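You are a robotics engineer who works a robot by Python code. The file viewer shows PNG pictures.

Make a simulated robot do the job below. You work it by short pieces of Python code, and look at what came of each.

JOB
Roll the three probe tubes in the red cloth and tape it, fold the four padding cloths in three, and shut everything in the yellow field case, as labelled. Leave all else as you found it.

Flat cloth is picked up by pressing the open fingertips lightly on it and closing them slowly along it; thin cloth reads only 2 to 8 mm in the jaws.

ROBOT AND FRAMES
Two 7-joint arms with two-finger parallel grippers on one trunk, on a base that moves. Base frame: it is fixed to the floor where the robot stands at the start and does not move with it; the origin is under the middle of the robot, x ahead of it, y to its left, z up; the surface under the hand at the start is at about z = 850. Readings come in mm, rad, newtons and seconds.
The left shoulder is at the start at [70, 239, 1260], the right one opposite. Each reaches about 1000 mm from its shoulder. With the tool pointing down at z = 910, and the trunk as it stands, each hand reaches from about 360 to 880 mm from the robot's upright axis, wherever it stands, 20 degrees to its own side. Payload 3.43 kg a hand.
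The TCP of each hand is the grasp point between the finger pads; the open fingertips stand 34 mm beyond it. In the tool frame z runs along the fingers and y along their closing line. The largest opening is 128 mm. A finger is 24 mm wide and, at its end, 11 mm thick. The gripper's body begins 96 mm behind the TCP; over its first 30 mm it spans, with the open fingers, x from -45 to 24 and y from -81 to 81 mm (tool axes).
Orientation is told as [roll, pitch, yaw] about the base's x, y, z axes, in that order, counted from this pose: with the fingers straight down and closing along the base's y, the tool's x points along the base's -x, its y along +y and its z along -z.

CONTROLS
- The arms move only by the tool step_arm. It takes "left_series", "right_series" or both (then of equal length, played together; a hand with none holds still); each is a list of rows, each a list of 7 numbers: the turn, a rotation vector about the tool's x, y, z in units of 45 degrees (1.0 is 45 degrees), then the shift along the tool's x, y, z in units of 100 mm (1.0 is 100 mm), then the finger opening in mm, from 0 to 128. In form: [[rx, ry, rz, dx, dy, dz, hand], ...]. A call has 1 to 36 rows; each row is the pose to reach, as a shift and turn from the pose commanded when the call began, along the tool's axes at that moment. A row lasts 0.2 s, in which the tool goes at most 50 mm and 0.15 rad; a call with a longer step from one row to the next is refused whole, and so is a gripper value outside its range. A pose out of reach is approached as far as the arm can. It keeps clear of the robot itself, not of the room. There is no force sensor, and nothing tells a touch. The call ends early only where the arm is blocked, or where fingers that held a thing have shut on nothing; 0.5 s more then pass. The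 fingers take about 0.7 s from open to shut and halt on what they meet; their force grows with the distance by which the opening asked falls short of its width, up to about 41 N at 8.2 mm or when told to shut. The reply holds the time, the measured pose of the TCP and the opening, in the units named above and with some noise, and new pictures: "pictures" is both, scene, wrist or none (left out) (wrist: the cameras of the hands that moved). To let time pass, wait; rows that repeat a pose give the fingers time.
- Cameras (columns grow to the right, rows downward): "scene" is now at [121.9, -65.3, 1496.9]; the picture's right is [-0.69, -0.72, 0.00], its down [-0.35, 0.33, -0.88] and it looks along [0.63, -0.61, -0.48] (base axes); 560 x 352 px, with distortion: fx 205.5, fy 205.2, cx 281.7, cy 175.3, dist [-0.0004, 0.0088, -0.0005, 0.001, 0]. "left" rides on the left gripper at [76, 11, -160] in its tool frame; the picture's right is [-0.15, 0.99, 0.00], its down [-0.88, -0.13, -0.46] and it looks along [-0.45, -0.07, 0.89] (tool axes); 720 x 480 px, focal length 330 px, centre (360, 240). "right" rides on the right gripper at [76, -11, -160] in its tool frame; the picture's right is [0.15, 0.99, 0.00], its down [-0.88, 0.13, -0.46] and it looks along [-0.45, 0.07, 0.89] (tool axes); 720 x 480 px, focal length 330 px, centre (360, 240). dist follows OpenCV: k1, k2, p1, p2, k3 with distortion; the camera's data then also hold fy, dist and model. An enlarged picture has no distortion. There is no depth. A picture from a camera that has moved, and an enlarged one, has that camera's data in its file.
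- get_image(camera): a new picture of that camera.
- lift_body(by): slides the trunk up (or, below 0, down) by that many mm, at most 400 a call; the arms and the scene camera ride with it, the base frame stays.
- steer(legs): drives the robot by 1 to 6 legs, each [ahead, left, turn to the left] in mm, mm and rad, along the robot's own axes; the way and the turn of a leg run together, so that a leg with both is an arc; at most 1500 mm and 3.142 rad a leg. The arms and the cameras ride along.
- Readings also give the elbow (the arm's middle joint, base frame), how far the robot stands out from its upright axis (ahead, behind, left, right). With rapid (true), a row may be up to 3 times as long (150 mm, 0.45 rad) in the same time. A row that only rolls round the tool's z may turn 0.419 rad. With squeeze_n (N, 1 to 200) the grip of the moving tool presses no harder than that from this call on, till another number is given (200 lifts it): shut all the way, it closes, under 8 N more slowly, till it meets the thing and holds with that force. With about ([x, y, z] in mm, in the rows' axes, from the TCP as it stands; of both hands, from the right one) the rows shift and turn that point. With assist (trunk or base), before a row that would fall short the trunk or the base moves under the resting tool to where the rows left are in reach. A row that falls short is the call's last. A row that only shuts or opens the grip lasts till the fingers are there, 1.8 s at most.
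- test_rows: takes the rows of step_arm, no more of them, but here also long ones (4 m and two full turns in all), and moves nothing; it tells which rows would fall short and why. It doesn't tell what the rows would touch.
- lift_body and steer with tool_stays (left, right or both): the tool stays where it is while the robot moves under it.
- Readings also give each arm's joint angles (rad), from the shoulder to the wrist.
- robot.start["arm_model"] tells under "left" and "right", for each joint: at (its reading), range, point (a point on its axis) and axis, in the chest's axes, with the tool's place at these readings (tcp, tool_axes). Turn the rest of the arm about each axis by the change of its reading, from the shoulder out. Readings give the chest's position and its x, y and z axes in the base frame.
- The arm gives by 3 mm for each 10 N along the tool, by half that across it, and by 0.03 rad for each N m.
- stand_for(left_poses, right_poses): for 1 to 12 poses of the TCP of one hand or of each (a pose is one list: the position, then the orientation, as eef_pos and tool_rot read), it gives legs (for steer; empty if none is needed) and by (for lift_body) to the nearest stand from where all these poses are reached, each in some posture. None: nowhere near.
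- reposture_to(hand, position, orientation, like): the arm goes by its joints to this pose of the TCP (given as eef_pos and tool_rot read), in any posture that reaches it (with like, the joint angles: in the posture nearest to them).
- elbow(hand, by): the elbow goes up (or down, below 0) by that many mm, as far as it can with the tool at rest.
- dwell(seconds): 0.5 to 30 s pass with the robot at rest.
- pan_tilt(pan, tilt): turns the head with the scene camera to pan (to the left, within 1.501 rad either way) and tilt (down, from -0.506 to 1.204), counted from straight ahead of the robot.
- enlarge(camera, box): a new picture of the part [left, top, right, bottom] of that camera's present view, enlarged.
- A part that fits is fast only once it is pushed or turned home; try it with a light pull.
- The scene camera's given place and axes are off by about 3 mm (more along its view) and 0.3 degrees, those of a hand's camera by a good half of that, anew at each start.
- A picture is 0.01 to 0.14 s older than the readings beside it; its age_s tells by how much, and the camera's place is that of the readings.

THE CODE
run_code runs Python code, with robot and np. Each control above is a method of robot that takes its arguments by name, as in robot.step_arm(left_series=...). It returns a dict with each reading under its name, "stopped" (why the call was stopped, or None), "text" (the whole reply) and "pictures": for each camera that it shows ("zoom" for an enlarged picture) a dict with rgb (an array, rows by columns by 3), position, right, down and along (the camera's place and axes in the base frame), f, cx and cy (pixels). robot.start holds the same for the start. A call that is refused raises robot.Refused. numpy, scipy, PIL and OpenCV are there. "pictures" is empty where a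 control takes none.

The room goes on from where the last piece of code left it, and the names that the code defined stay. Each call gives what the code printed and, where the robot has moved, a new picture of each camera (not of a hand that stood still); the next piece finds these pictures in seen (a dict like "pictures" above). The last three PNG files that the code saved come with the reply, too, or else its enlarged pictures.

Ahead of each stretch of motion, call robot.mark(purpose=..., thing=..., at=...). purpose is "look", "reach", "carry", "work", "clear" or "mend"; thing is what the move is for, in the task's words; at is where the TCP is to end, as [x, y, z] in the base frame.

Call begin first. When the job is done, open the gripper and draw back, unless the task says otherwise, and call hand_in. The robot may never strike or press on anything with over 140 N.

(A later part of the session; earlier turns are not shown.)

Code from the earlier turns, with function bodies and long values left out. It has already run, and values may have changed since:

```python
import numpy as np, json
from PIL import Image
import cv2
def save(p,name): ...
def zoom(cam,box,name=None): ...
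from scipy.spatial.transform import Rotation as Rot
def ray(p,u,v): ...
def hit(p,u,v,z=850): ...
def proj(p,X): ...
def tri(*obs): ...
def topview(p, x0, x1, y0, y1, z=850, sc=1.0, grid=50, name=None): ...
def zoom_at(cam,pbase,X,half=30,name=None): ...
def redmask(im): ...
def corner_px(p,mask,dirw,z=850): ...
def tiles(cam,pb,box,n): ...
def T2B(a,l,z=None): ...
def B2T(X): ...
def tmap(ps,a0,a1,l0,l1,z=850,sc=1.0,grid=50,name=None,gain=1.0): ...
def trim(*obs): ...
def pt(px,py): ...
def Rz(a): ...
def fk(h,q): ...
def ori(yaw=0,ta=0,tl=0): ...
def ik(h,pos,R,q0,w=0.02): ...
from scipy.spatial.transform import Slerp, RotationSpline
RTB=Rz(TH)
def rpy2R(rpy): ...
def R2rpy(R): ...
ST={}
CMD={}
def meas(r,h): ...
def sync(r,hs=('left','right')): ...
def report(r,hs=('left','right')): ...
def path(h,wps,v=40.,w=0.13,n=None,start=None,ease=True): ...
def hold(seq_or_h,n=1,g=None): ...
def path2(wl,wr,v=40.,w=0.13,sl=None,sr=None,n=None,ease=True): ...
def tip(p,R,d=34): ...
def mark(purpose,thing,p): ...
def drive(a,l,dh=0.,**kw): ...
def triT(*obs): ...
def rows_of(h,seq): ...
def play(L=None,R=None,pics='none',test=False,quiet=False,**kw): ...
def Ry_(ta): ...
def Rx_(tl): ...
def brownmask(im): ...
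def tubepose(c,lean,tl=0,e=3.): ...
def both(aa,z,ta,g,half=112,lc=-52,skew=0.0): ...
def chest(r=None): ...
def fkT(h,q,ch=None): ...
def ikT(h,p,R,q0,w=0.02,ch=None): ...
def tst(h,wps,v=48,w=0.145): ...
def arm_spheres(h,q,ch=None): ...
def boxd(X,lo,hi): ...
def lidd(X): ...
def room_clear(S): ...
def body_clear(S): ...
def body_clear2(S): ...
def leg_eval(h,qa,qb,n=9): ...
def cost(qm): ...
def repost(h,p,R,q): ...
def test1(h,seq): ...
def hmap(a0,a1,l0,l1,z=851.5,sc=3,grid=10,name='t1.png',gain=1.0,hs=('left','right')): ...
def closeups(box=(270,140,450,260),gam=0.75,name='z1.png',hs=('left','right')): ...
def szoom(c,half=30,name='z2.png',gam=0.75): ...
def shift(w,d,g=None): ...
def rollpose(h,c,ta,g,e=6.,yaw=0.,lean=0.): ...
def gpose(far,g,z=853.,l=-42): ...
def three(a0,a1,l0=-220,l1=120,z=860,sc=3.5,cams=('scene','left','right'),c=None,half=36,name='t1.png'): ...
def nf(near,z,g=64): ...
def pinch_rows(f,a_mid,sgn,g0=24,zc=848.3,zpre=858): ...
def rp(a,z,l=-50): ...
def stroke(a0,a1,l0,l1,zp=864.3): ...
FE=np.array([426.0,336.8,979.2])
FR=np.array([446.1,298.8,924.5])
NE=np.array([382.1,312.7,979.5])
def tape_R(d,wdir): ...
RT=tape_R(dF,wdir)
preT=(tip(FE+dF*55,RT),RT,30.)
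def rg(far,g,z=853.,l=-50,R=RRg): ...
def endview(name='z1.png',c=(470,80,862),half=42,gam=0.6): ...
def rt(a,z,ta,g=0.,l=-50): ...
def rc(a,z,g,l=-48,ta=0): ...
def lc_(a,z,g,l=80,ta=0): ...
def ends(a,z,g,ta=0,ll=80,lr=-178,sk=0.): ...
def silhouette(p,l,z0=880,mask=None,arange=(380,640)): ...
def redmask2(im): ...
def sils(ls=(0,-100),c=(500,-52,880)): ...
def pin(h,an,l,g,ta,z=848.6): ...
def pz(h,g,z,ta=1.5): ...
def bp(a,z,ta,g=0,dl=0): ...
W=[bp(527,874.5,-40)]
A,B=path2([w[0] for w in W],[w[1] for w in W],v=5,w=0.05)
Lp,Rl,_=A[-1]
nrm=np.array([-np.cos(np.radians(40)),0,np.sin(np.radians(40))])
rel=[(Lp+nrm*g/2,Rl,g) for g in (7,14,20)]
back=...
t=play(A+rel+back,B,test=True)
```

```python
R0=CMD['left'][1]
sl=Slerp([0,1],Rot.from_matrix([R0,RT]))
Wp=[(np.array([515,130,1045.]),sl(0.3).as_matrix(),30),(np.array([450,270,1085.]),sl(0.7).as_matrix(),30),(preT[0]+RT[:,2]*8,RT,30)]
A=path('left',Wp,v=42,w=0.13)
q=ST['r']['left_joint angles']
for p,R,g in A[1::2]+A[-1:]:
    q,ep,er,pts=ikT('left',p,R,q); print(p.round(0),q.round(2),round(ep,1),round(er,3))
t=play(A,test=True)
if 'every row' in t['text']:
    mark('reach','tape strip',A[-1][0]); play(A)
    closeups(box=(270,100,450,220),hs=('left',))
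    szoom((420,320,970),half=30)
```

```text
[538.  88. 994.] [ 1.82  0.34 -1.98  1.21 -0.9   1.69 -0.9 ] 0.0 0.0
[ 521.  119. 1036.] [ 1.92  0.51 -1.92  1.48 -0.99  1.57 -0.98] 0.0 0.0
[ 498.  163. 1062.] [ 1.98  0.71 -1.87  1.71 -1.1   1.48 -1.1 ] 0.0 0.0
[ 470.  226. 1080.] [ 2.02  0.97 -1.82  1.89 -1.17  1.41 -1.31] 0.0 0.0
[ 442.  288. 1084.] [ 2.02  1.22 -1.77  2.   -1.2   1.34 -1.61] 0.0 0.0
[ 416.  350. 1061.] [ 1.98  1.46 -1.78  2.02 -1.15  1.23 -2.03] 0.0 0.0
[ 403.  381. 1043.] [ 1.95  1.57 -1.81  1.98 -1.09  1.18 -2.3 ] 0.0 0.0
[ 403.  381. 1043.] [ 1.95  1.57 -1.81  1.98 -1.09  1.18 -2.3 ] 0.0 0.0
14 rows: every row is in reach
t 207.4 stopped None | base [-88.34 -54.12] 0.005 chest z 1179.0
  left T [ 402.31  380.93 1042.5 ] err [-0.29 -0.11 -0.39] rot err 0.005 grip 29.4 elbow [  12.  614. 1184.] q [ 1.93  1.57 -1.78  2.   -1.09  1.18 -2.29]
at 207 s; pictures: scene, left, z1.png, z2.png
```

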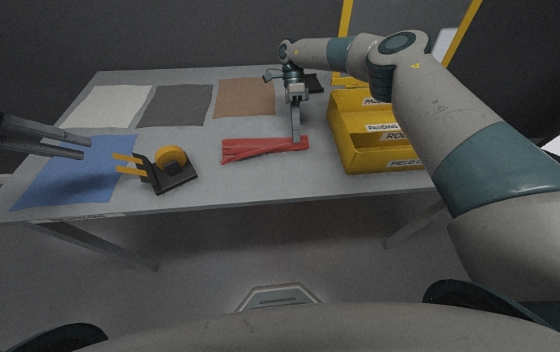

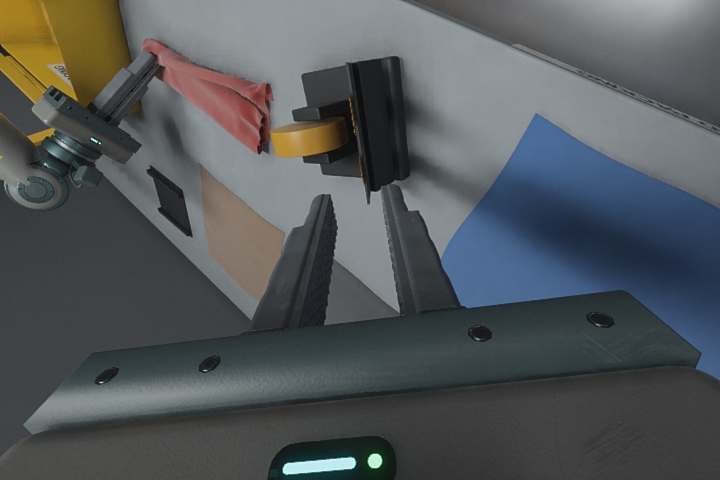

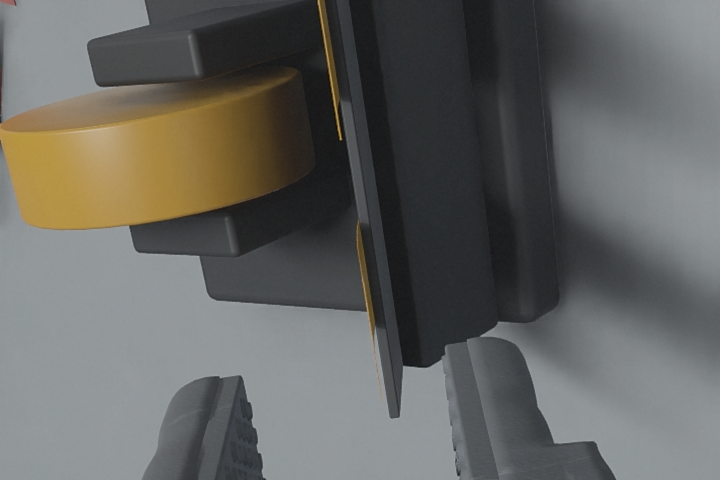

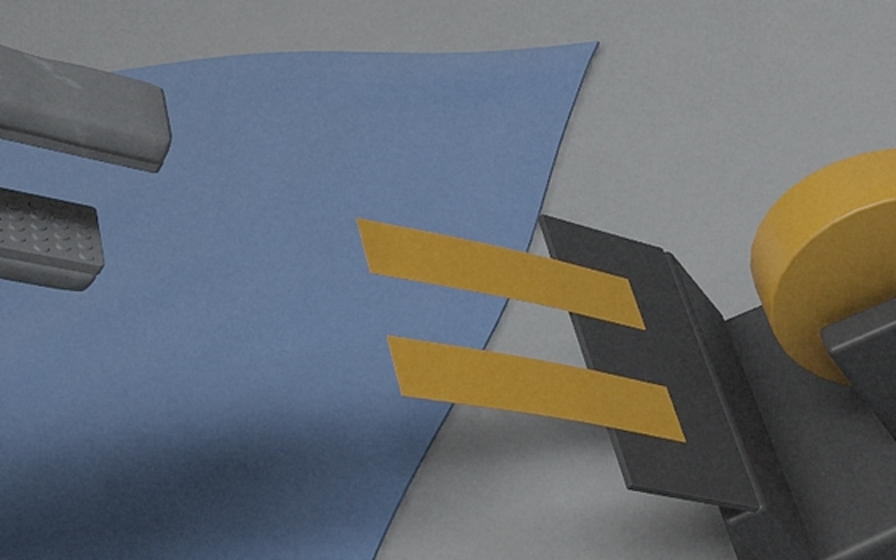

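```python
pl=robot.get_image(camera='left')['pictures']['left']
ql=zoom('left',[330,125,420,205])
ps=robot.get_image(camera='scene')['pictures']['scene']; qs=zoom_at('scene',ps,T2B(420,320,970),half=30)
wd=-RT[:,0]
ims=[]
for q_,sc in ((ql,1.0),(qs,480/qs['rgb'].shape[0])):
    im=(255*(q_['rgb']/255.)**0.7).astype(np.uint8).copy()
    for X in (FE+12*wd,FE-12*wd,FR+12*wd,FR-12*wd,NE+12*wd,NE-12*wd):
        u,v=proj(q_,T2B(*X))[0]; cv2.circle(im,(int(u),int(v)),4,(0,255,0),1)
    ims.append(cv2.resize(im,(int(im.shape[1]*480/im.shape[0]),480)))
Image.fromarray(np.hstack(ims)).save('z1.png')
q=endview('z2.png',c=(530,-20,865),half=62)
p0,R0=meas(ST['r'],'left'); print('FE in tool',R0.T@(FE-p0),'FR',R0.T@(FR-p0))
```

```text
FE in tool [-0.19 -0.52 80.72] FR [ -0.08  -0.73 150.29]
at 207 s; pictures: z1.png, z2.png
```

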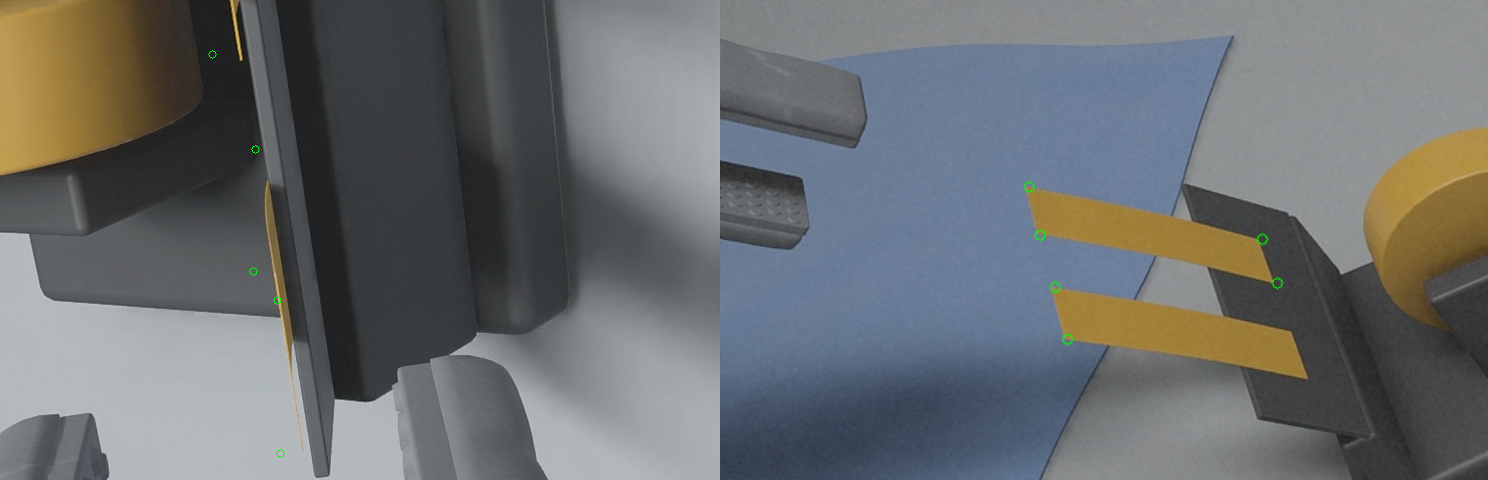

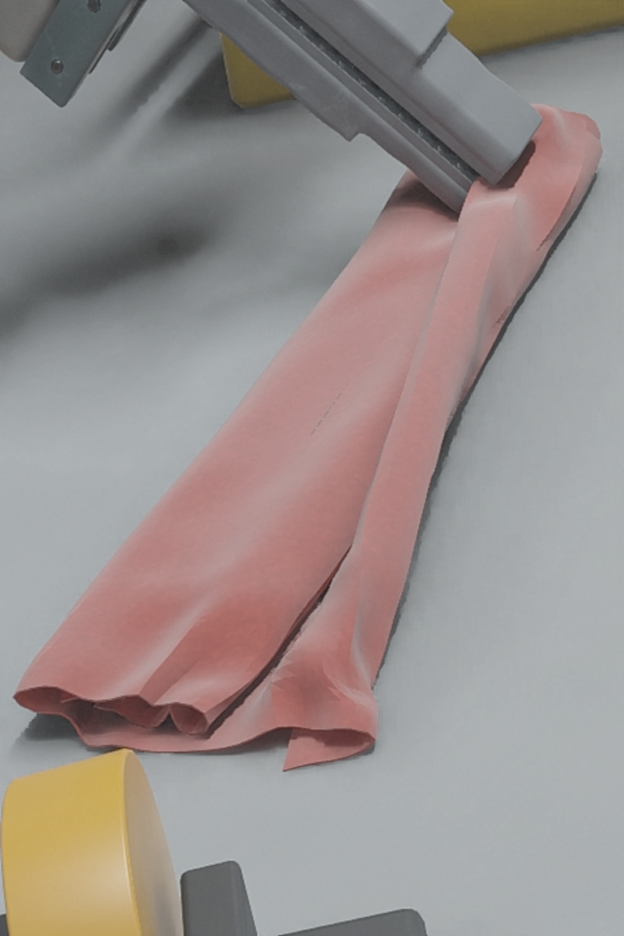

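```python
GT=FE+RT@np.array([0,1.2,12-34.])
mark('reach','tape strip',GT)
A=path('left',[(GT-RT[:,2]*15,RT,22),(GT,RT,18)],v=22)+[(GT,RT,10),(GT,RT,0),(GT,RT,0)]
play(A)
closeups(box=(300,120,420,200),hs=('left',))
szoom((420,320,970),half=30)
```

```text
t 209.1 stopped None | base [-88.34 -54.12] 0.005 chest z 1179.0
  left T [418.79 349.03 994.6 ] err [-0.41 -0.62 -1.16] rot err 0.005 grip 1.3 elbow [  37.  612. 1186.] q [ 1.83  1.51 -1.83  2.03 -1.16  1.02 -2.26]
at 209 s; pictures: scene, left, z1.png, z2.png
```

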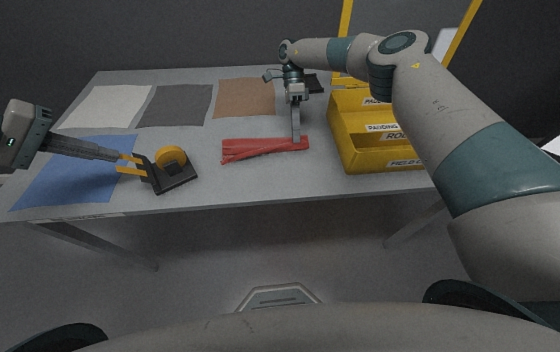

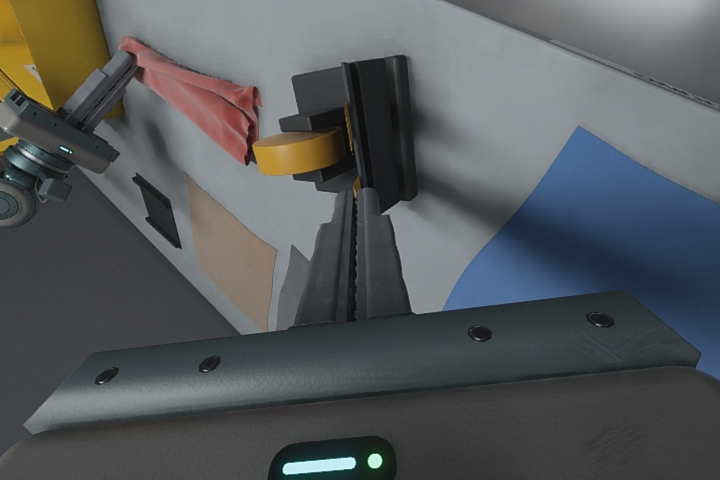

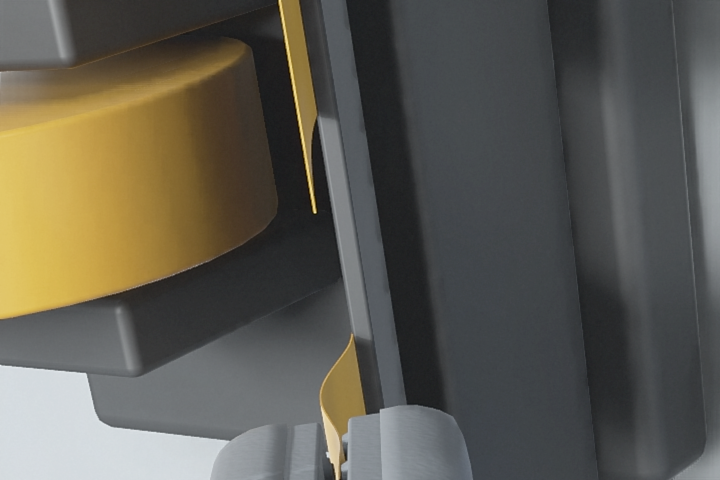

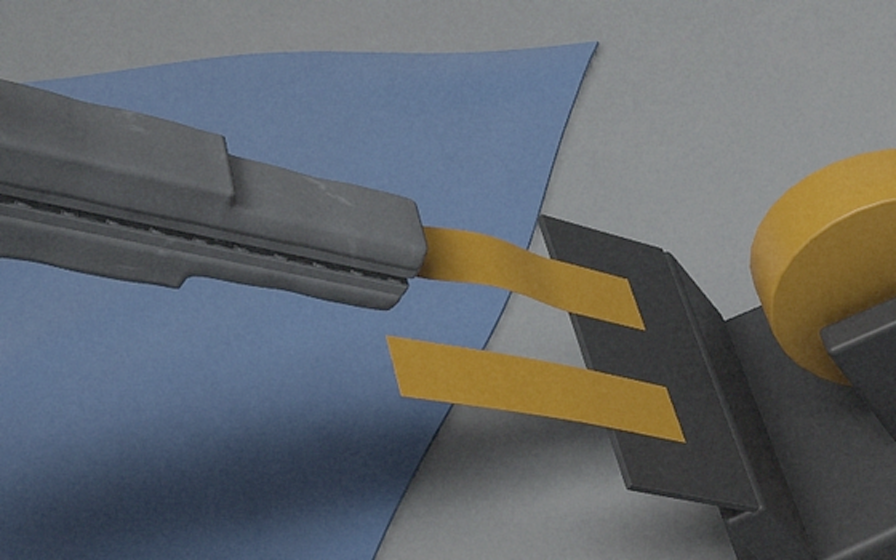

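```python
Wp=[(GT+RT@np.array(d,float),RT,0) for d in [(0,-14,3),(0,-29,13),(0,-44,18),(0,-62,16)]]
mark('work','tape strip',Wp[-1][0])
play(path('left',Wp,v=9))
closeups(box=(290,100,440,200),hs=('left',))
szoom((430,310,980),half=34)
```

```text
t 211.5 stopped None | base [-88.34 -54.12] 0.005 chest z 1179.5
  left T [ 446.48  297.55 1021.  ] err [-0.05 -0.22 -0.49] rot err 0.006 grip 1.3 elbow [  86.  602. 1205.] q [ 1.89  1.39 -1.85  2.05 -1.19  0.98 -2.1 ]
at 211 s; pictures: scene, left, z1.png, z2.png
```

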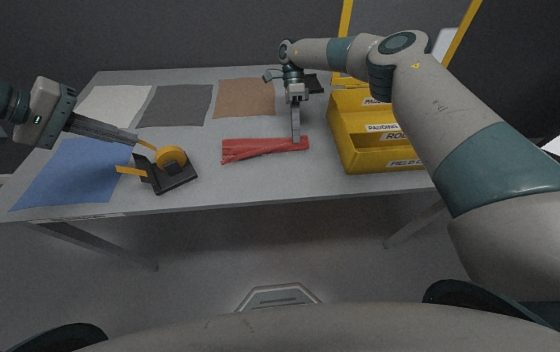

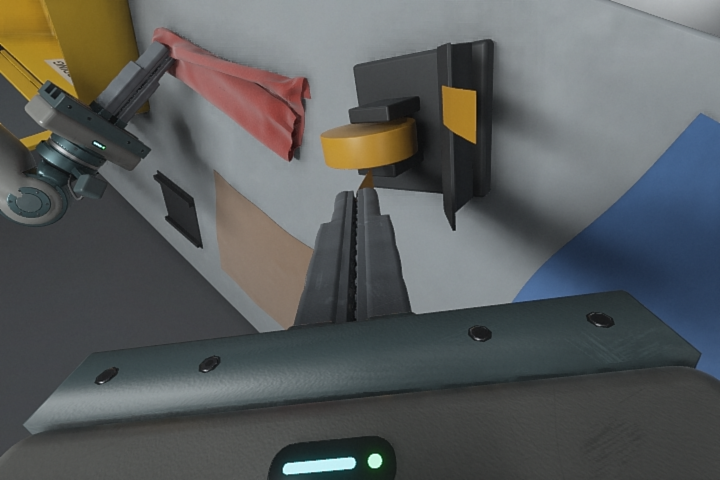

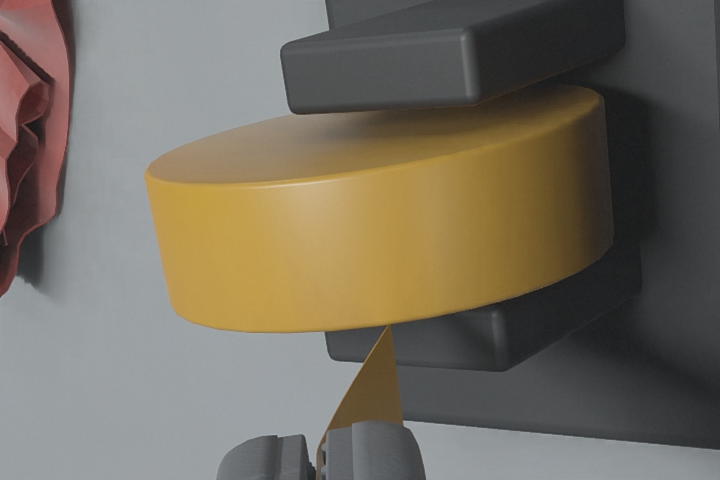

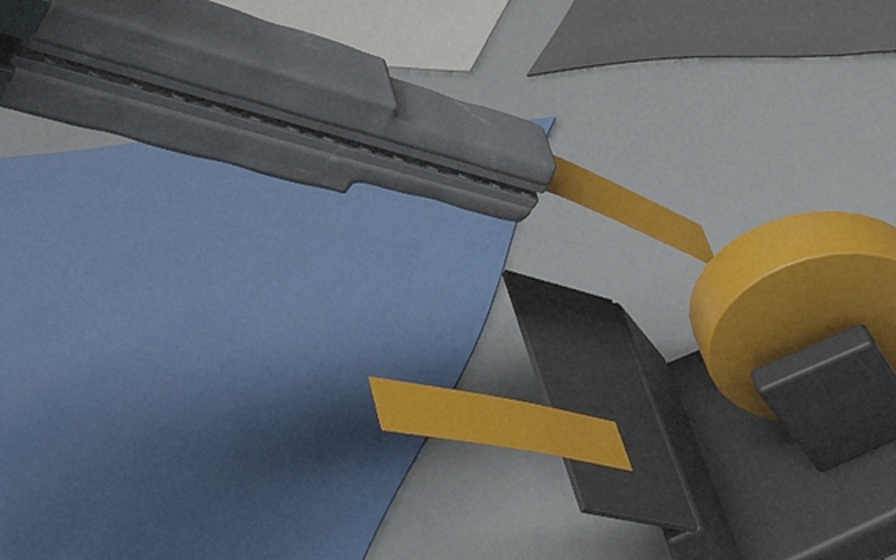

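```python
LT1=-92
def lt(a,z,ta,g=0,l=None): return lc_(a,z,g,LT1 if l is None else l,ta)
p0=CMD['left'][0]; H=lt(498,945,50)
sl=Slerp([0,1],Rot.from_matrix([RT,H[1]]))
Wp=[(p0+np.array([-6,-2,38.]),sl(0.06).as_matrix(),0),(np.array([445,180,1068.]),sl(0.4).as_matrix(),0),(np.array([455,20,1025.]),sl(0.8).as_matrix(),0),H]
A=path('left',Wp,v=40,w=0.13)
q=ST['r']['left_joint angles']
for p,R,g in A[1::2]+A[-1:]:
    q,ep,er,pts=ikT('left',p,R,q); print(p.round(0),(p+92*R[:,2]).round(0),q.round(2),round(ep,1),round(er,3))
t=play(A,test=True)
```

```text
[ 441.  296. 1059.] [471. 247. 988.] [ 1.95  1.4  -1.81  2.08 -1.21  1.02 -1.98] 0.0 0.0
[ 443.  231. 1067.] [487. 189. 998.] [ 1.95  1.32 -1.8   2.29 -1.58  0.91 -1.35] 0.0 0.0
[ 447.  149. 1065.] [501. 116. 999.] [ 1.86  1.08 -1.72  2.45 -2.01  1.05 -0.62] 0.0 0.0
[ 451.   76. 1046.] [513.  53. 982.] [ 1.77  0.78 -1.69  2.49 -2.26  1.34 -0.13] 1.4 0.006
[ 456.    6. 1020.] [524.  -6. 958.] [ 1.69  0.48 -1.71  2.43 -2.38  1.63  0.21] 0.0 0.0
[466. -60. 986.] [536. -64. 927.] [ 1.61  0.24 -1.74  2.28 -2.44  1.77  0.37] 0.0 0.0
[472. -92. 967.] [542. -92. 908.] [ 1.57  0.14 -1.76  2.17 -2.46  1.82  0.42] 0.0 0.0
[472. -92. 967.] [542. -92. 908.] [ 1.57  0.14 -1.76  2.17 -2.46  1.82  0.42] 0.0 0.0
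14 rows: every row is in reach
at 211 s; pictures: scene
```

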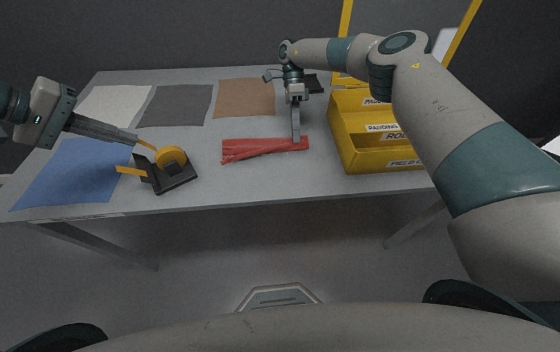

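```python
Wp=[(p0+np.array([-4,-2,36.]),sl(0.06).as_matrix(),0),(np.array([475,175,1058.]),sl(0.38).as_matrix(),0),(np.array([482,20,1012.]),sl(0.76).as_matrix(),0),H]
A=path('left',Wp,v=40,w=0.13)
mark('carry','tape strip',H[0]); play(A)
def views(c,hl=45,hr=45,hs=26,name='z1.png',gam=0.72):
    out=[];Q={}
    for cam,hf in (('left',hl),('right',hr),('scene',hs)):
        if not hf: continue
        p=robot.get_image(camera=cam)['pictures'][cam]; q=zoom_at(cam,p,T2B(*c),half=hf); Q[cam]=q
        im=(255*(q['rgb']/255.)**gam).astype(np.uint8)
        Image.fromarray(im).save(name.replace('.png','_'+cam+'.png'))
    return Q
Q=views((530,-100,880),60,60,26)
print({k:v['rgb'].shape for k,v in Q.items()})
```

```text
t 215.5 stopped None | base [-88.31 -54.22] 0.005 chest z 1177.8
  left T [472.6  -92.04 966.9 ] err [ 0.65 -0.04  0.05] rot err 0.006 grip 1.3 elbow [ 410.  209. 1215.] q [ 1.68  0.12 -1.85  2.2  -2.4   1.75  0.54]
{'left': (480, 720, 3), 'right': (480, 720, 3), 'scene': (350, 560, 3)}
at 216 s; pictures: scene, left, z1_left.png, z1_right.png, z1_scene.png
```

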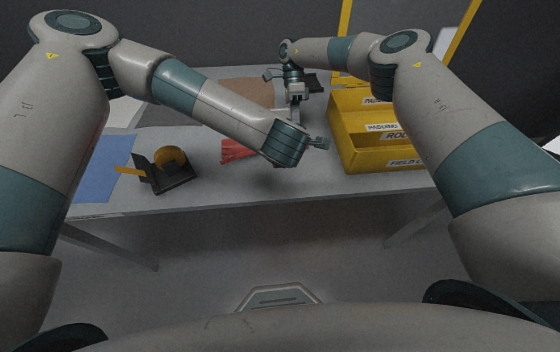

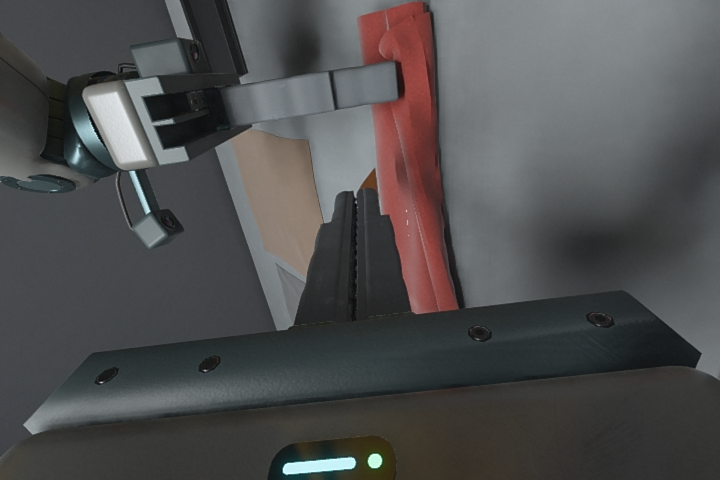

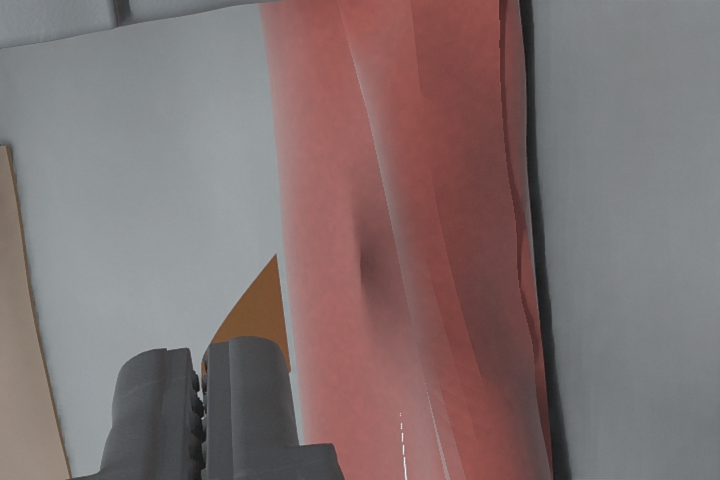

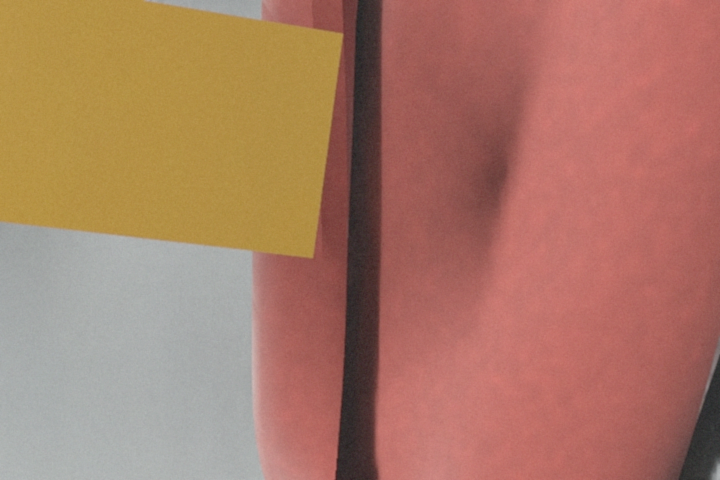

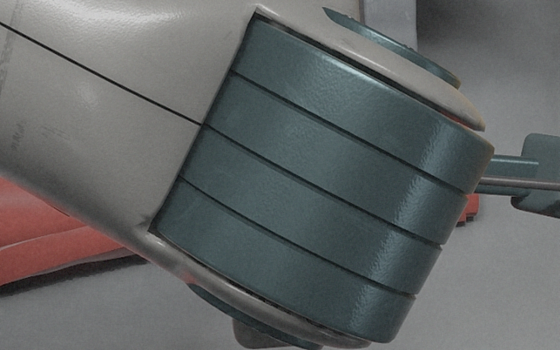

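```python
ql,qr=Q['left'],Q['right']
print('tape corner',triT((ql,277,254),(qr,314,258)))
print('tape corner2',triT((ql,290,372),(qr,343,34)))
print('shadow',triT((ql,364,262),(qr,497,178)))
def line2(q,u,v):
    o,d=ray(q,u,v); o=B2T(o); d=RTB.T@d; return o,d
def show(q,u,v,nm):
    o,d=line2(q,u,v); t=(870-o[2])/d[2]; X=o+t*d
    print(nm,'at z870: a',round(X[0],1),'l',round(X[1],1),'slope',round(d[0]/d[2],3)); return X[0],d[0]/d[2]
def cross(A,B):
    dz=(B[0]-A[0])/(A[1]-B[1]); return round(A[0]+A[1]*dz,1),round(870+dz,1)
Lf=show(ql,287,250,'L far sil'); Lr=show(ql,398,250,'L ridge'); Le=show(ql,518,270,'L hem edge'); Ln=show(ql,536,280,'L near sil')
Rn=show(qr,255,260,'R near sil'); Rr=show(qr,349,200,'R ridge'); 
pr=robot.get_image(camera='right')['pictures']['right']; Image.fromarray(pr['rgb']).save('w.png')
print('ridge',cross(Lr,Rr),'near',cross(Ln,Rn))
for aa in (560,565,570,575): print(aa,proj(pr,T2B(aa,-92,858)))
```

```text
tape corner (array([ 536. , -101.2,  896.7]), [0.1, 0.1])
tape corner2 (array([536., -77., 897.]), [0.0, 0.0])
shadow (array([541.8, -90.4, 868. ]), [0.3, 0.3])
L far sil at z870: a 563.7 l -91.5 slope -1.156
L ridge at z870: a 529.7 l -95.2 slope -0.978
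L hem edge at z870: a 499.3 l -94.7 slope -0.818
L near sil at z870: a 495.2 l -93.3 slope -0.797
R near sil at z870: a 503.4 l -107.4 slope 0.871
R ridge at z870: a 519.5 l -96.4 slope 0.77
ridge (np.float64(524.0), np.float64(875.8)) near (np.float64(499.1), np.float64(865.1))
560 [[446.19 107.02]]
565 [[454.91 108.75]]
570 [[463.9  110.54]]
575 [[473.17 112.38]]
at 216 s; pictures: w.png
```

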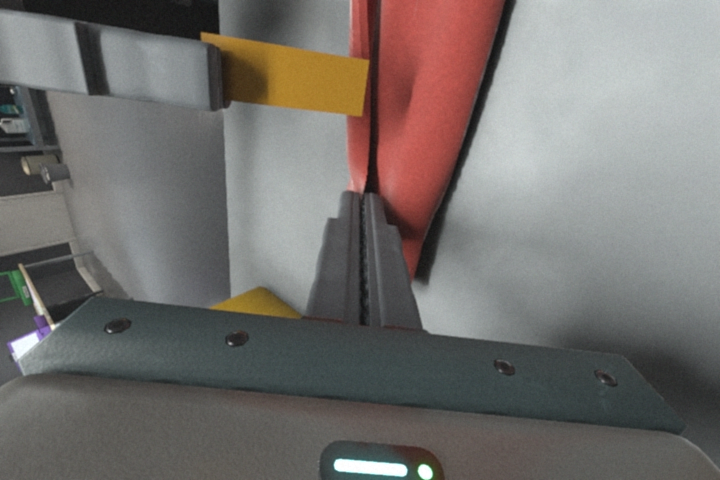

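```python
W=[lt(522,926,50),lt(526,911,48),lt(519,897,40),lt(513,885,28)]
A=path('left',W,v=10,w=0.09)
t=play(A,test=True)
if 'every row' in t['text']:
    mark('work','tape strip on the roll',W[-1][0]); play(A)
    Q=views((535,-95,875),60,75,0)
```

```text
10 rows: every row is in reach
t 218.3 stopped None | base [-88.34 -54.12] 0.005 chest z 1177.8
  left T [498.18 -92.02 914.9 ] err [ 1.14 -0.02 -0.12] rot err 0.009 grip 1.3 elbow [ 409.  239. 1190.] q [ 1.61  0.2  -1.76  1.95 -2.08  1.49  0.25]
at 218 s; pictures: scene, left, z1_left.png, z1_right.png
```

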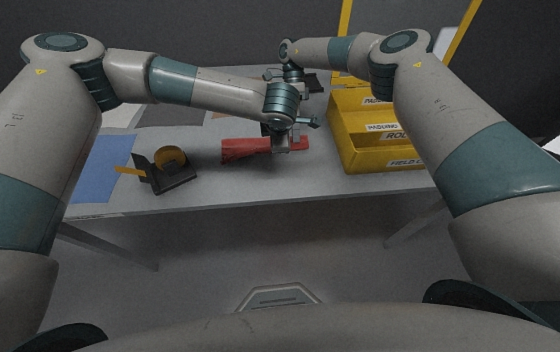

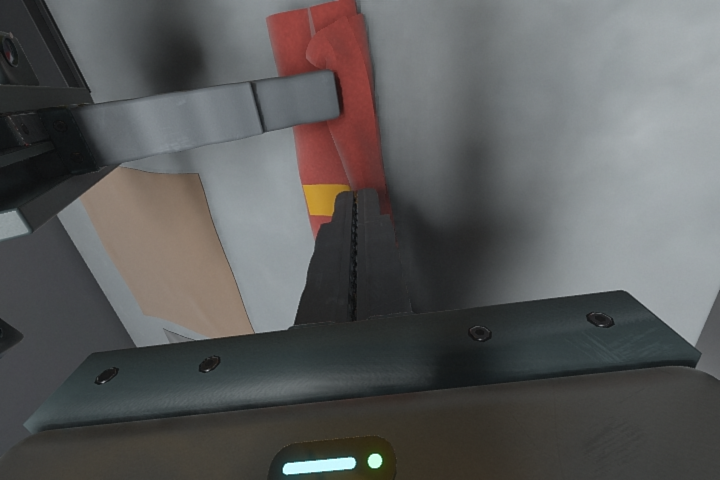

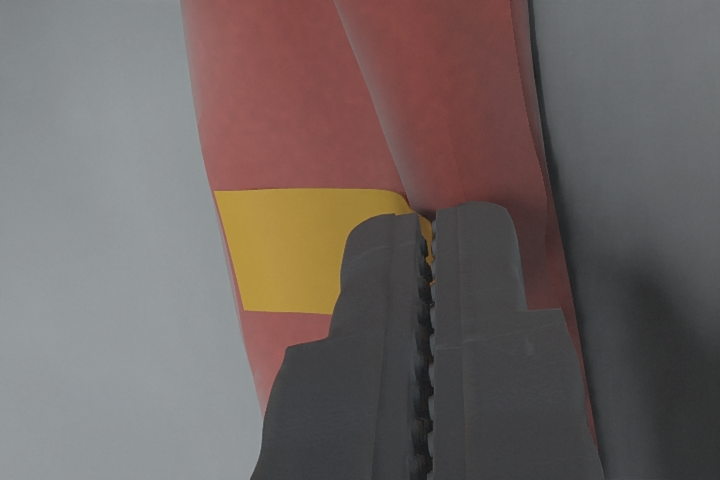

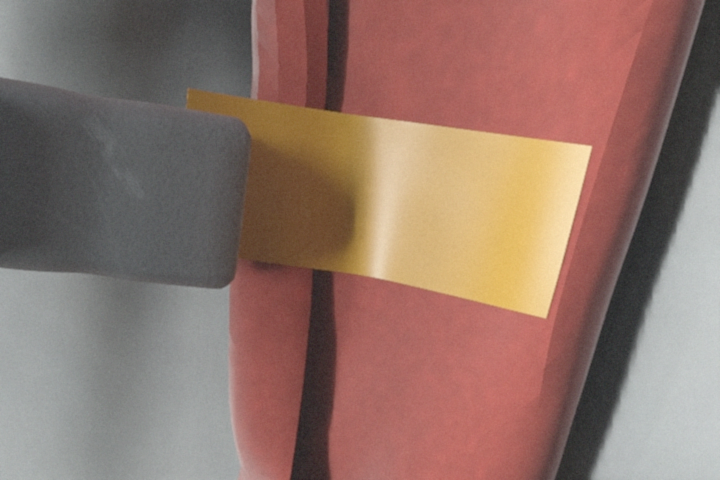

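```python
ql,qr=Q['left'],Q['right']
print('end',triT((ql,214,191),(qr,547,318)),triT((ql,244,310),(qr,592,146)))
def onl(q,u,v,l):
    o,d=line2(q,u,v); return (o+d*(l-o[1])/d[1]).round(1)
for uv in [(300,188),(370,188),(395,192),(410,206),(430,222)]: print(uv,onl(ql,*uv,-101.2))
for uv in [(460,297),(377,277),(315,268),(243,260)]: print(uv,onl(qr,*uv,-101.2))
Lr=show(ql,395,170,'L ridge'); Rr=show(qr,308,320,'R ridge'); print(cross(Lr,Rr))
Ln=show(ql,550,170,'L near'); Rn=show(qr,230,330,'R near'); print(cross(Ln,Rn))
```

```text
end (array([ 568.5, -100.8,  869.6]), [0.1, 0.1]) (array([568.4, -76.8, 868.8]), [0.1, 0.1])
(300, 188) [ 550.8 -101.2  867.5]
(370, 188) [ 536.8 -101.2  866.5]
(395, 192) [ 530.9 -101.2  868.2]
(410, 206) [ 524.4 -101.2  874.6]
(430, 222) [ 517.  -101.2  881.3]
(460, 297) [ 550.1 -101.2  865.1]
(377, 277) [ 532.7 -101.2  864.6]
(315, 268) [ 524.7 -101.2  872.3]
(243, 260) [ 518.2 -101.2  884.1]
L ridge at z870: a 529.0 l -105.7 slope -0.631
R ridge at z870: a 523.2 l -110.4 slope 0.747
(np.float64(526.3), np.float64(874.2))
L near at z870: a 500.8 l -106.2 slope -0.476
R near at z870: a 505.0 l -115.9 slope 0.861
(np.float64(502.3), np.float64(866.8))
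at 218 s; pictures: none, as the robot has not moved
```

```python
W=[lt(511,876,20),lt(510.5,869,15),lt(510.5,866,15)]
A=path('left',W,v=5,w=0.07)
play(A+[A[-1]],quiet=False)
Q=views((535,-95,875),60,75,0,name='z0.png')
```

```text
t 219.6 stopped None | base [-88.34 -54.12] 0.005 chest z 1185.1
  left T [501.98 -92.59 899.9 ] err [ 0.28 -0.59  1.06] rot err 0.005 grip 1.3 elbow [ 409.  240. 1183.] q [ 1.58  0.2  -1.73  1.79 -1.87  1.43  0.07]
at 220 s; pictures: scene, left, z0_left.png, z0_right.png
```

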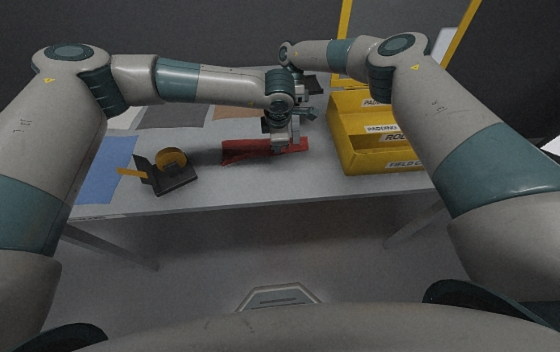

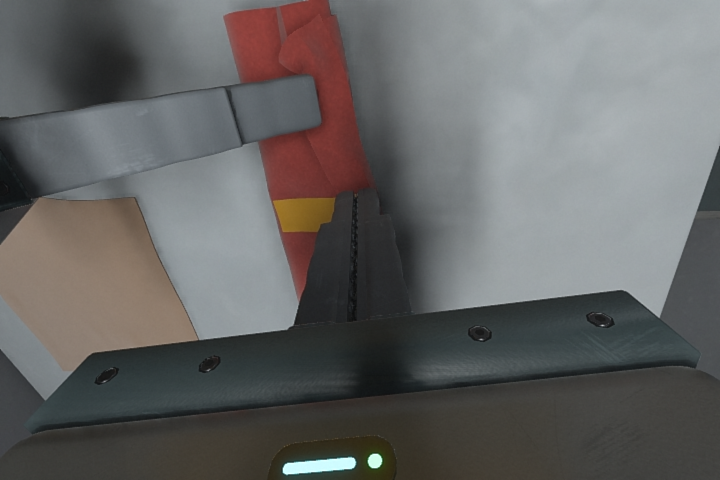

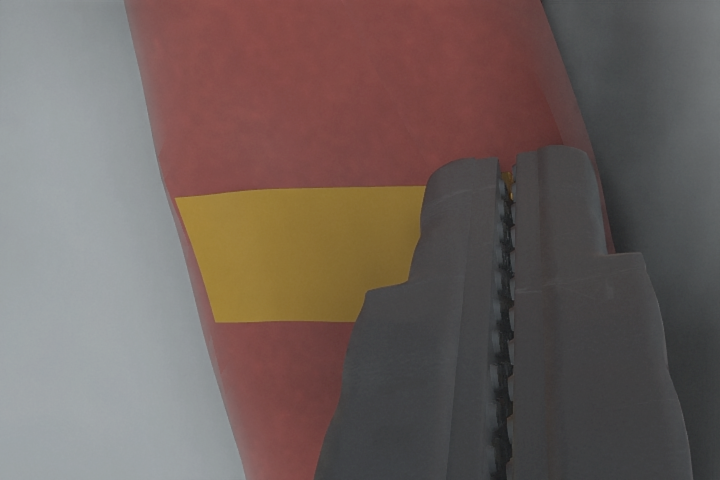

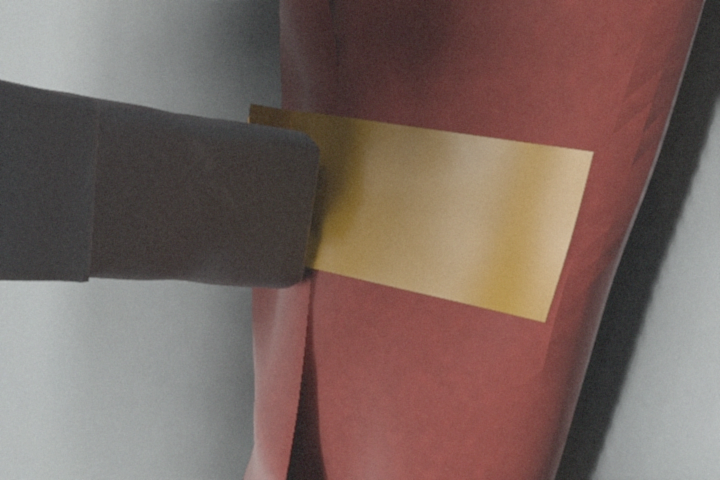

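```python
def farfix(a,z,ta,g,l=None):
    t=np.radians(ta); return lt(a-g/2*np.cos(t),z-g/2*np.sin(t),ta,g,l)
A=[farfix(511,866,12,6),farfix(511,866,8,13),farfix(511,866,6,20),farfix(511,866,6,20)]
play(A)
Q=views((520,-95,870),55,75,0,name='z0.png')
```

```text
t 220.7 stopped None | base [-88.34 -54.12] 0.005 chest z 1185.1
  left T [497.9  -92.51 899.3 ] err [ 0.4  -0.51  0.53] rot err 0.007 grip 20.2 elbow [ 409.  238. 1177.] q [ 1.56  0.2  -1.69  1.69 -1.71  1.45 -0.06]
at 221 s; pictures: scene, left, z0_left.png, z0_right.png
```

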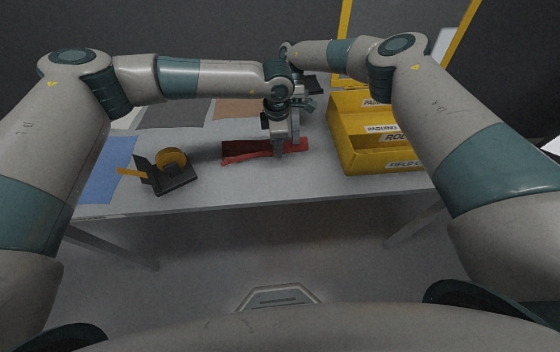

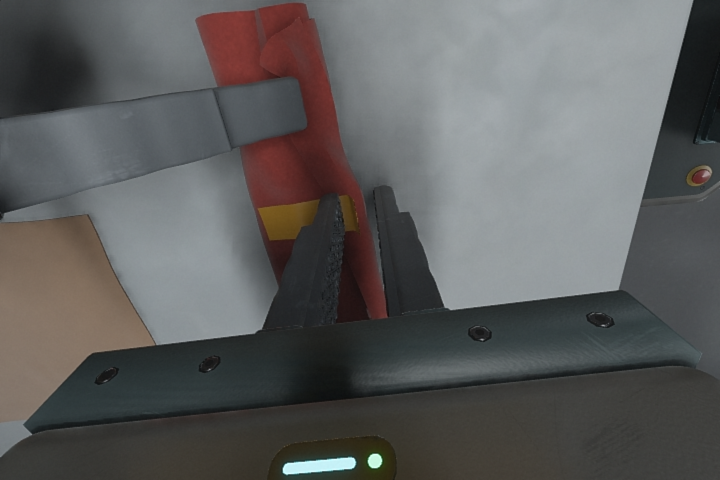

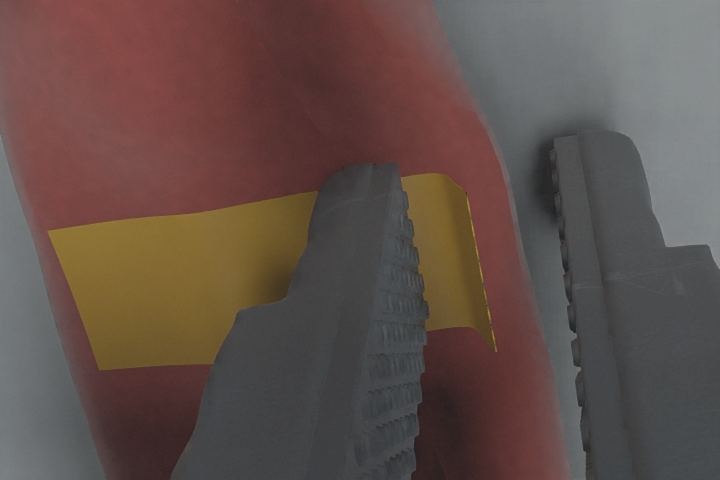

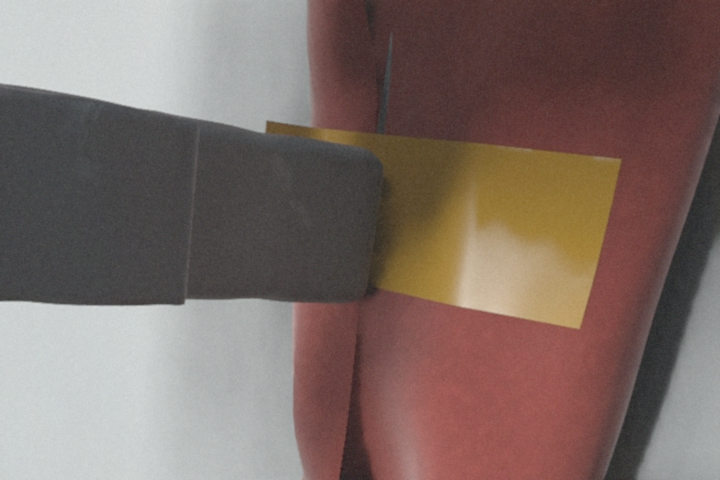

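```python
ql,qr=Q['left'],Q['right']
print('tab corner',triT((ql,496,351),(qr,266,121)))
print('end',triT((ql,48,231),(qr,580,328)),triT((ql,100,370),(qr,621,159)))
for uv in [(469,192),(445,173),(402,176),(318,191),(210,212)]: print(uv,onl(ql,*uv,-100.5))
Ln=show(ql,508,200,'L near'); Rn=show(qr,294,320,'R near'); print(cross(Ln,Rn))
Rr=show(qr,358,320,'R ridge'); show(qr,388,80,'sliver')
```

```text
tab corner (array([501.7, -79.1, 877.4]), [0.2, 0.2])
end (array([ 565.5, -100.9,  870.3]), [0.2, 0.2]) (array([564.8, -77. , 868.7]), [0.2, 0.2])
(469, 192) [ 503.4 -100.5  869.8]
(445, 173) [ 508.  -100.5  860.9]
(402, 176) [ 514.5 -100.5  860.3]
(318, 191) [ 526.6 -100.5  863.2]
(210, 212) [ 541.8 -100.5  867.6]
L near at z870: a 498.1 l -98.8 slope -0.148
R near at z870: a 507.3 l -111.1 slope 0.845
(np.float64(499.5), np.float64(860.8))
R ridge at z870: a 522.2 l -108.1 slope 0.752
sliver at z870: a 520.9 l -70.2 slope 0.76
at 221 s; pictures: none, as the robot has not moved
```

```python
LT1=-90
mark('work','tape strip on the roll',farfix(500,860,6,20)[0])
W=[farfix(510,870,6,20),farfix(503,868.5,6,20),farfix(499.5,860,6,20)]
A=path('left',W,v=5); A+=[A[-1]]
play(A)
Q=views((515,-95,868),50,70,0,name='z0.png')
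```

```text
t 222.2 stopped None | base [-88.34 -54.12] 0.005 chest z 1185.1
  left T [486.71 -90.09 893.4 ] err [ 0.71 -0.09  0.63] rot err 0.007 grip 20.2 elbow [ 408.  242. 1173.] q [ 1.55  0.2  -1.69  1.73 -1.72  1.45 -0.03]
at 222 s; pictures: scene, left, z0_left.png, z0_right.png
```

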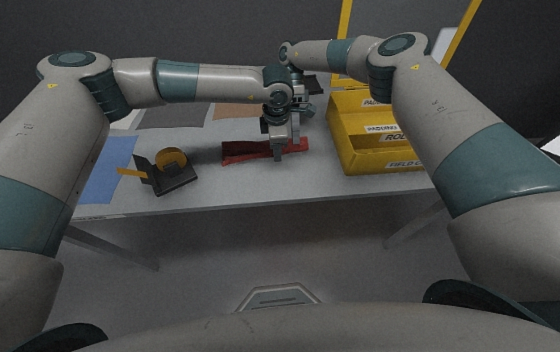

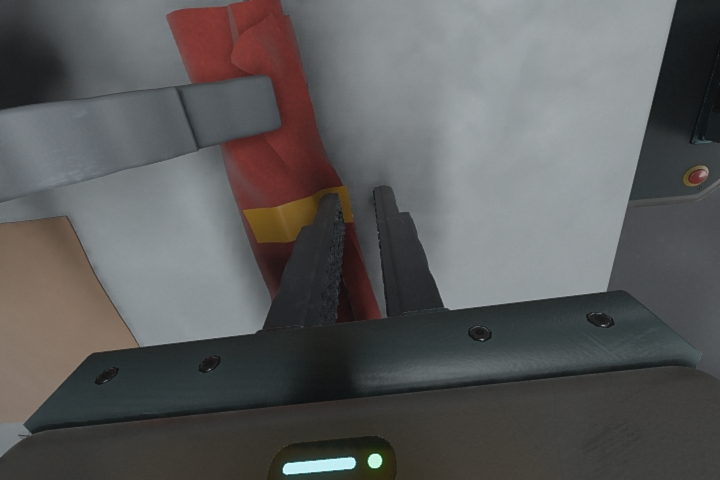

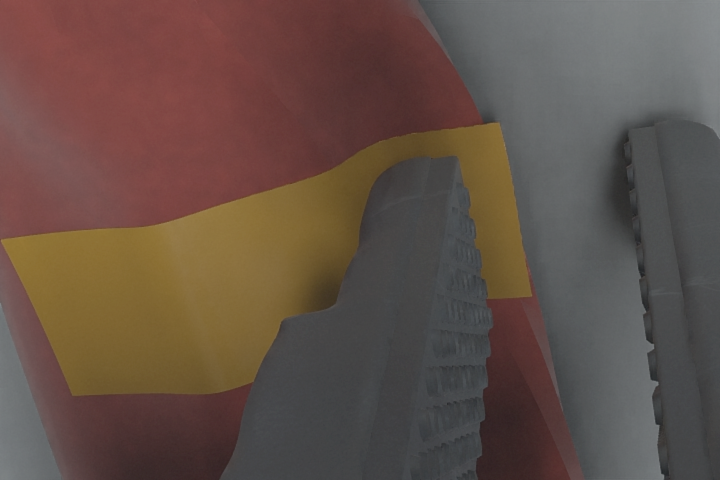

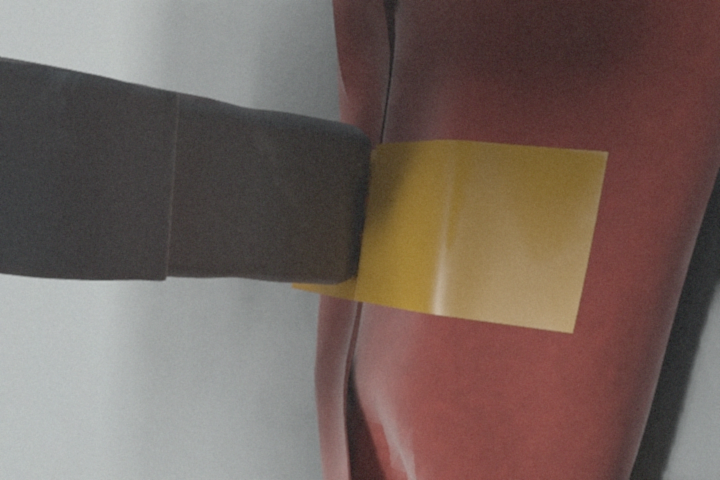

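```python
W=[farfix(501,870,7,18),farfix(514,882,11,8),lt(535,882,15,0)]
A=path('left',W,v=11)
play(A)
Q=views((520,-92,868),55,70,0,name='z0.png')
```

```text
t 224.0 stopped None | base [-88.34 -54.12] 0.005 chest z 1185.1
  left T [527.08 -89.8  914.2 ] err [ 0.88  0.2  -0.64] rot err 0.007 grip 1.0 elbow [ 408.  241. 1190.] q [ 1.59  0.2  -1.71  1.72 -1.84  1.43 -0.02]
at 224 s; pictures: scene, left, z0_left.png, z0_right.png
```

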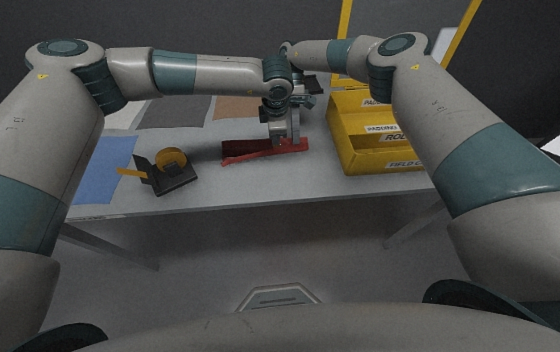

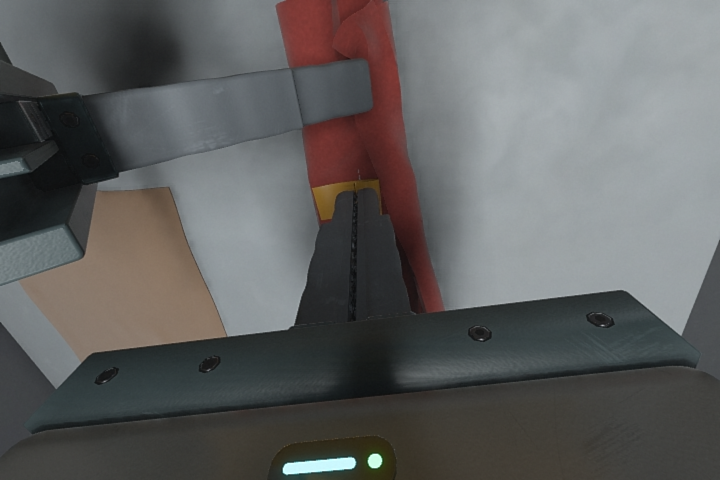

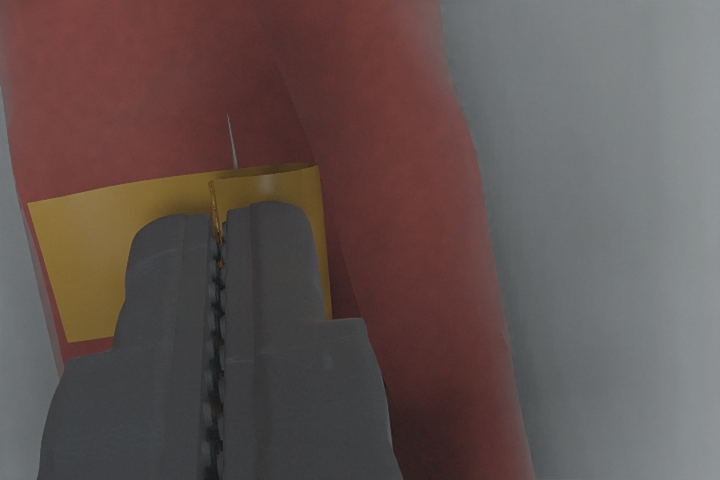

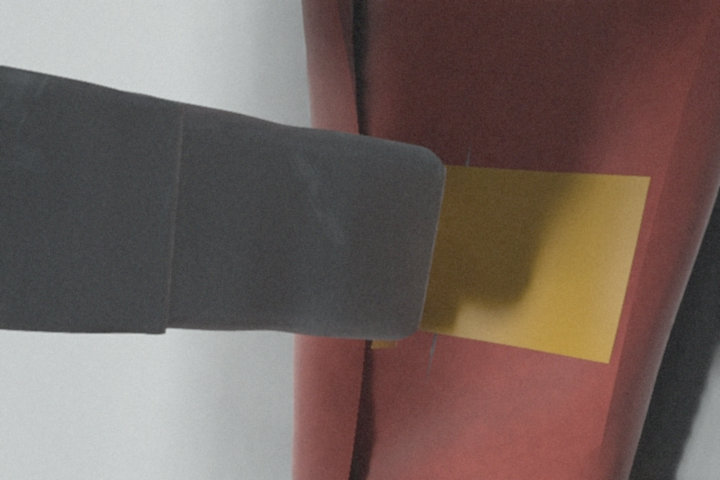

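```python
ql,qr=Q['left'],Q['right']
print('end',triT((ql,27,203),(qr,609,363)))
print('sliver',triT((ql,229,116),(qr,429,383)),triT((ql,236,167),(qr,436,335)))
for uv in [(120,185),(236,168),(290,163),(319,166),(260,173),(210,181)]: print(uv,onl(ql,*uv,-101))
for uv in [(372,348),(396,347),(420,328)]: print(uv,onl(qr,*uv,-101))
Ln=show(ql,477,170,'L near'); Rn=show(qr,294,370,'R near'); print(cross(Ln,Rn))
Lr=show(ql,312,130,'L ridge'); Rr=show(qr,360,380,'R ridge'); print(cross(Lr,Rr))
a=zoom('left',[335,160,395,200]); b=zoom_at('right',robot.get_image(camera='right')['pictures']['right'],T2B(527,-98,872),half=25)
Image.fromarray((255*(np.hstack([a['rgb'],b['rgb']])/255.)**0.55).astype(np.uint8)).save('z1.png')
```

```text
end (array([ 570.1, -101.4,  871.5]), [0.3, 0.3])
sliver (array([ 537.6, -111.4,  866.8]), [0.2, 0.2]) (array([ 537.5, -103.8,  867.2]), [0.2, 0.2])
(120, 185) [ 558.  -101.   863.2]
(236, 168) [ 540.5 -101.   858.1]
(290, 163) [ 532.1 -101.   857.2]
(319, 166) [ 527.  -101.   859.5]
(260, 173) [ 535.8 -101.   861.3]
(210, 181) [ 543.1 -101.   863.8]
(372, 348) [ 557.2 -101.   911.5]
(396, 347) [ 557.  -101.   906.1]
(420, 328) [ 545.3 -101.   883.9]
L near at z870: a 501.9 l -102.4 slope -0.133
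R near at z870: a 511.3 l -114.5 slope 0.822
(np.float64(503.2), np.float64(860.1))
L ridge at z870: a 524.8 l -109.6 slope -0.25
R ridge at z870: a 525.9 l -113.1 slope 0.731
(np.float64(525.1), np.float64(868.9))
at 224 s; pictures: z1.png
```

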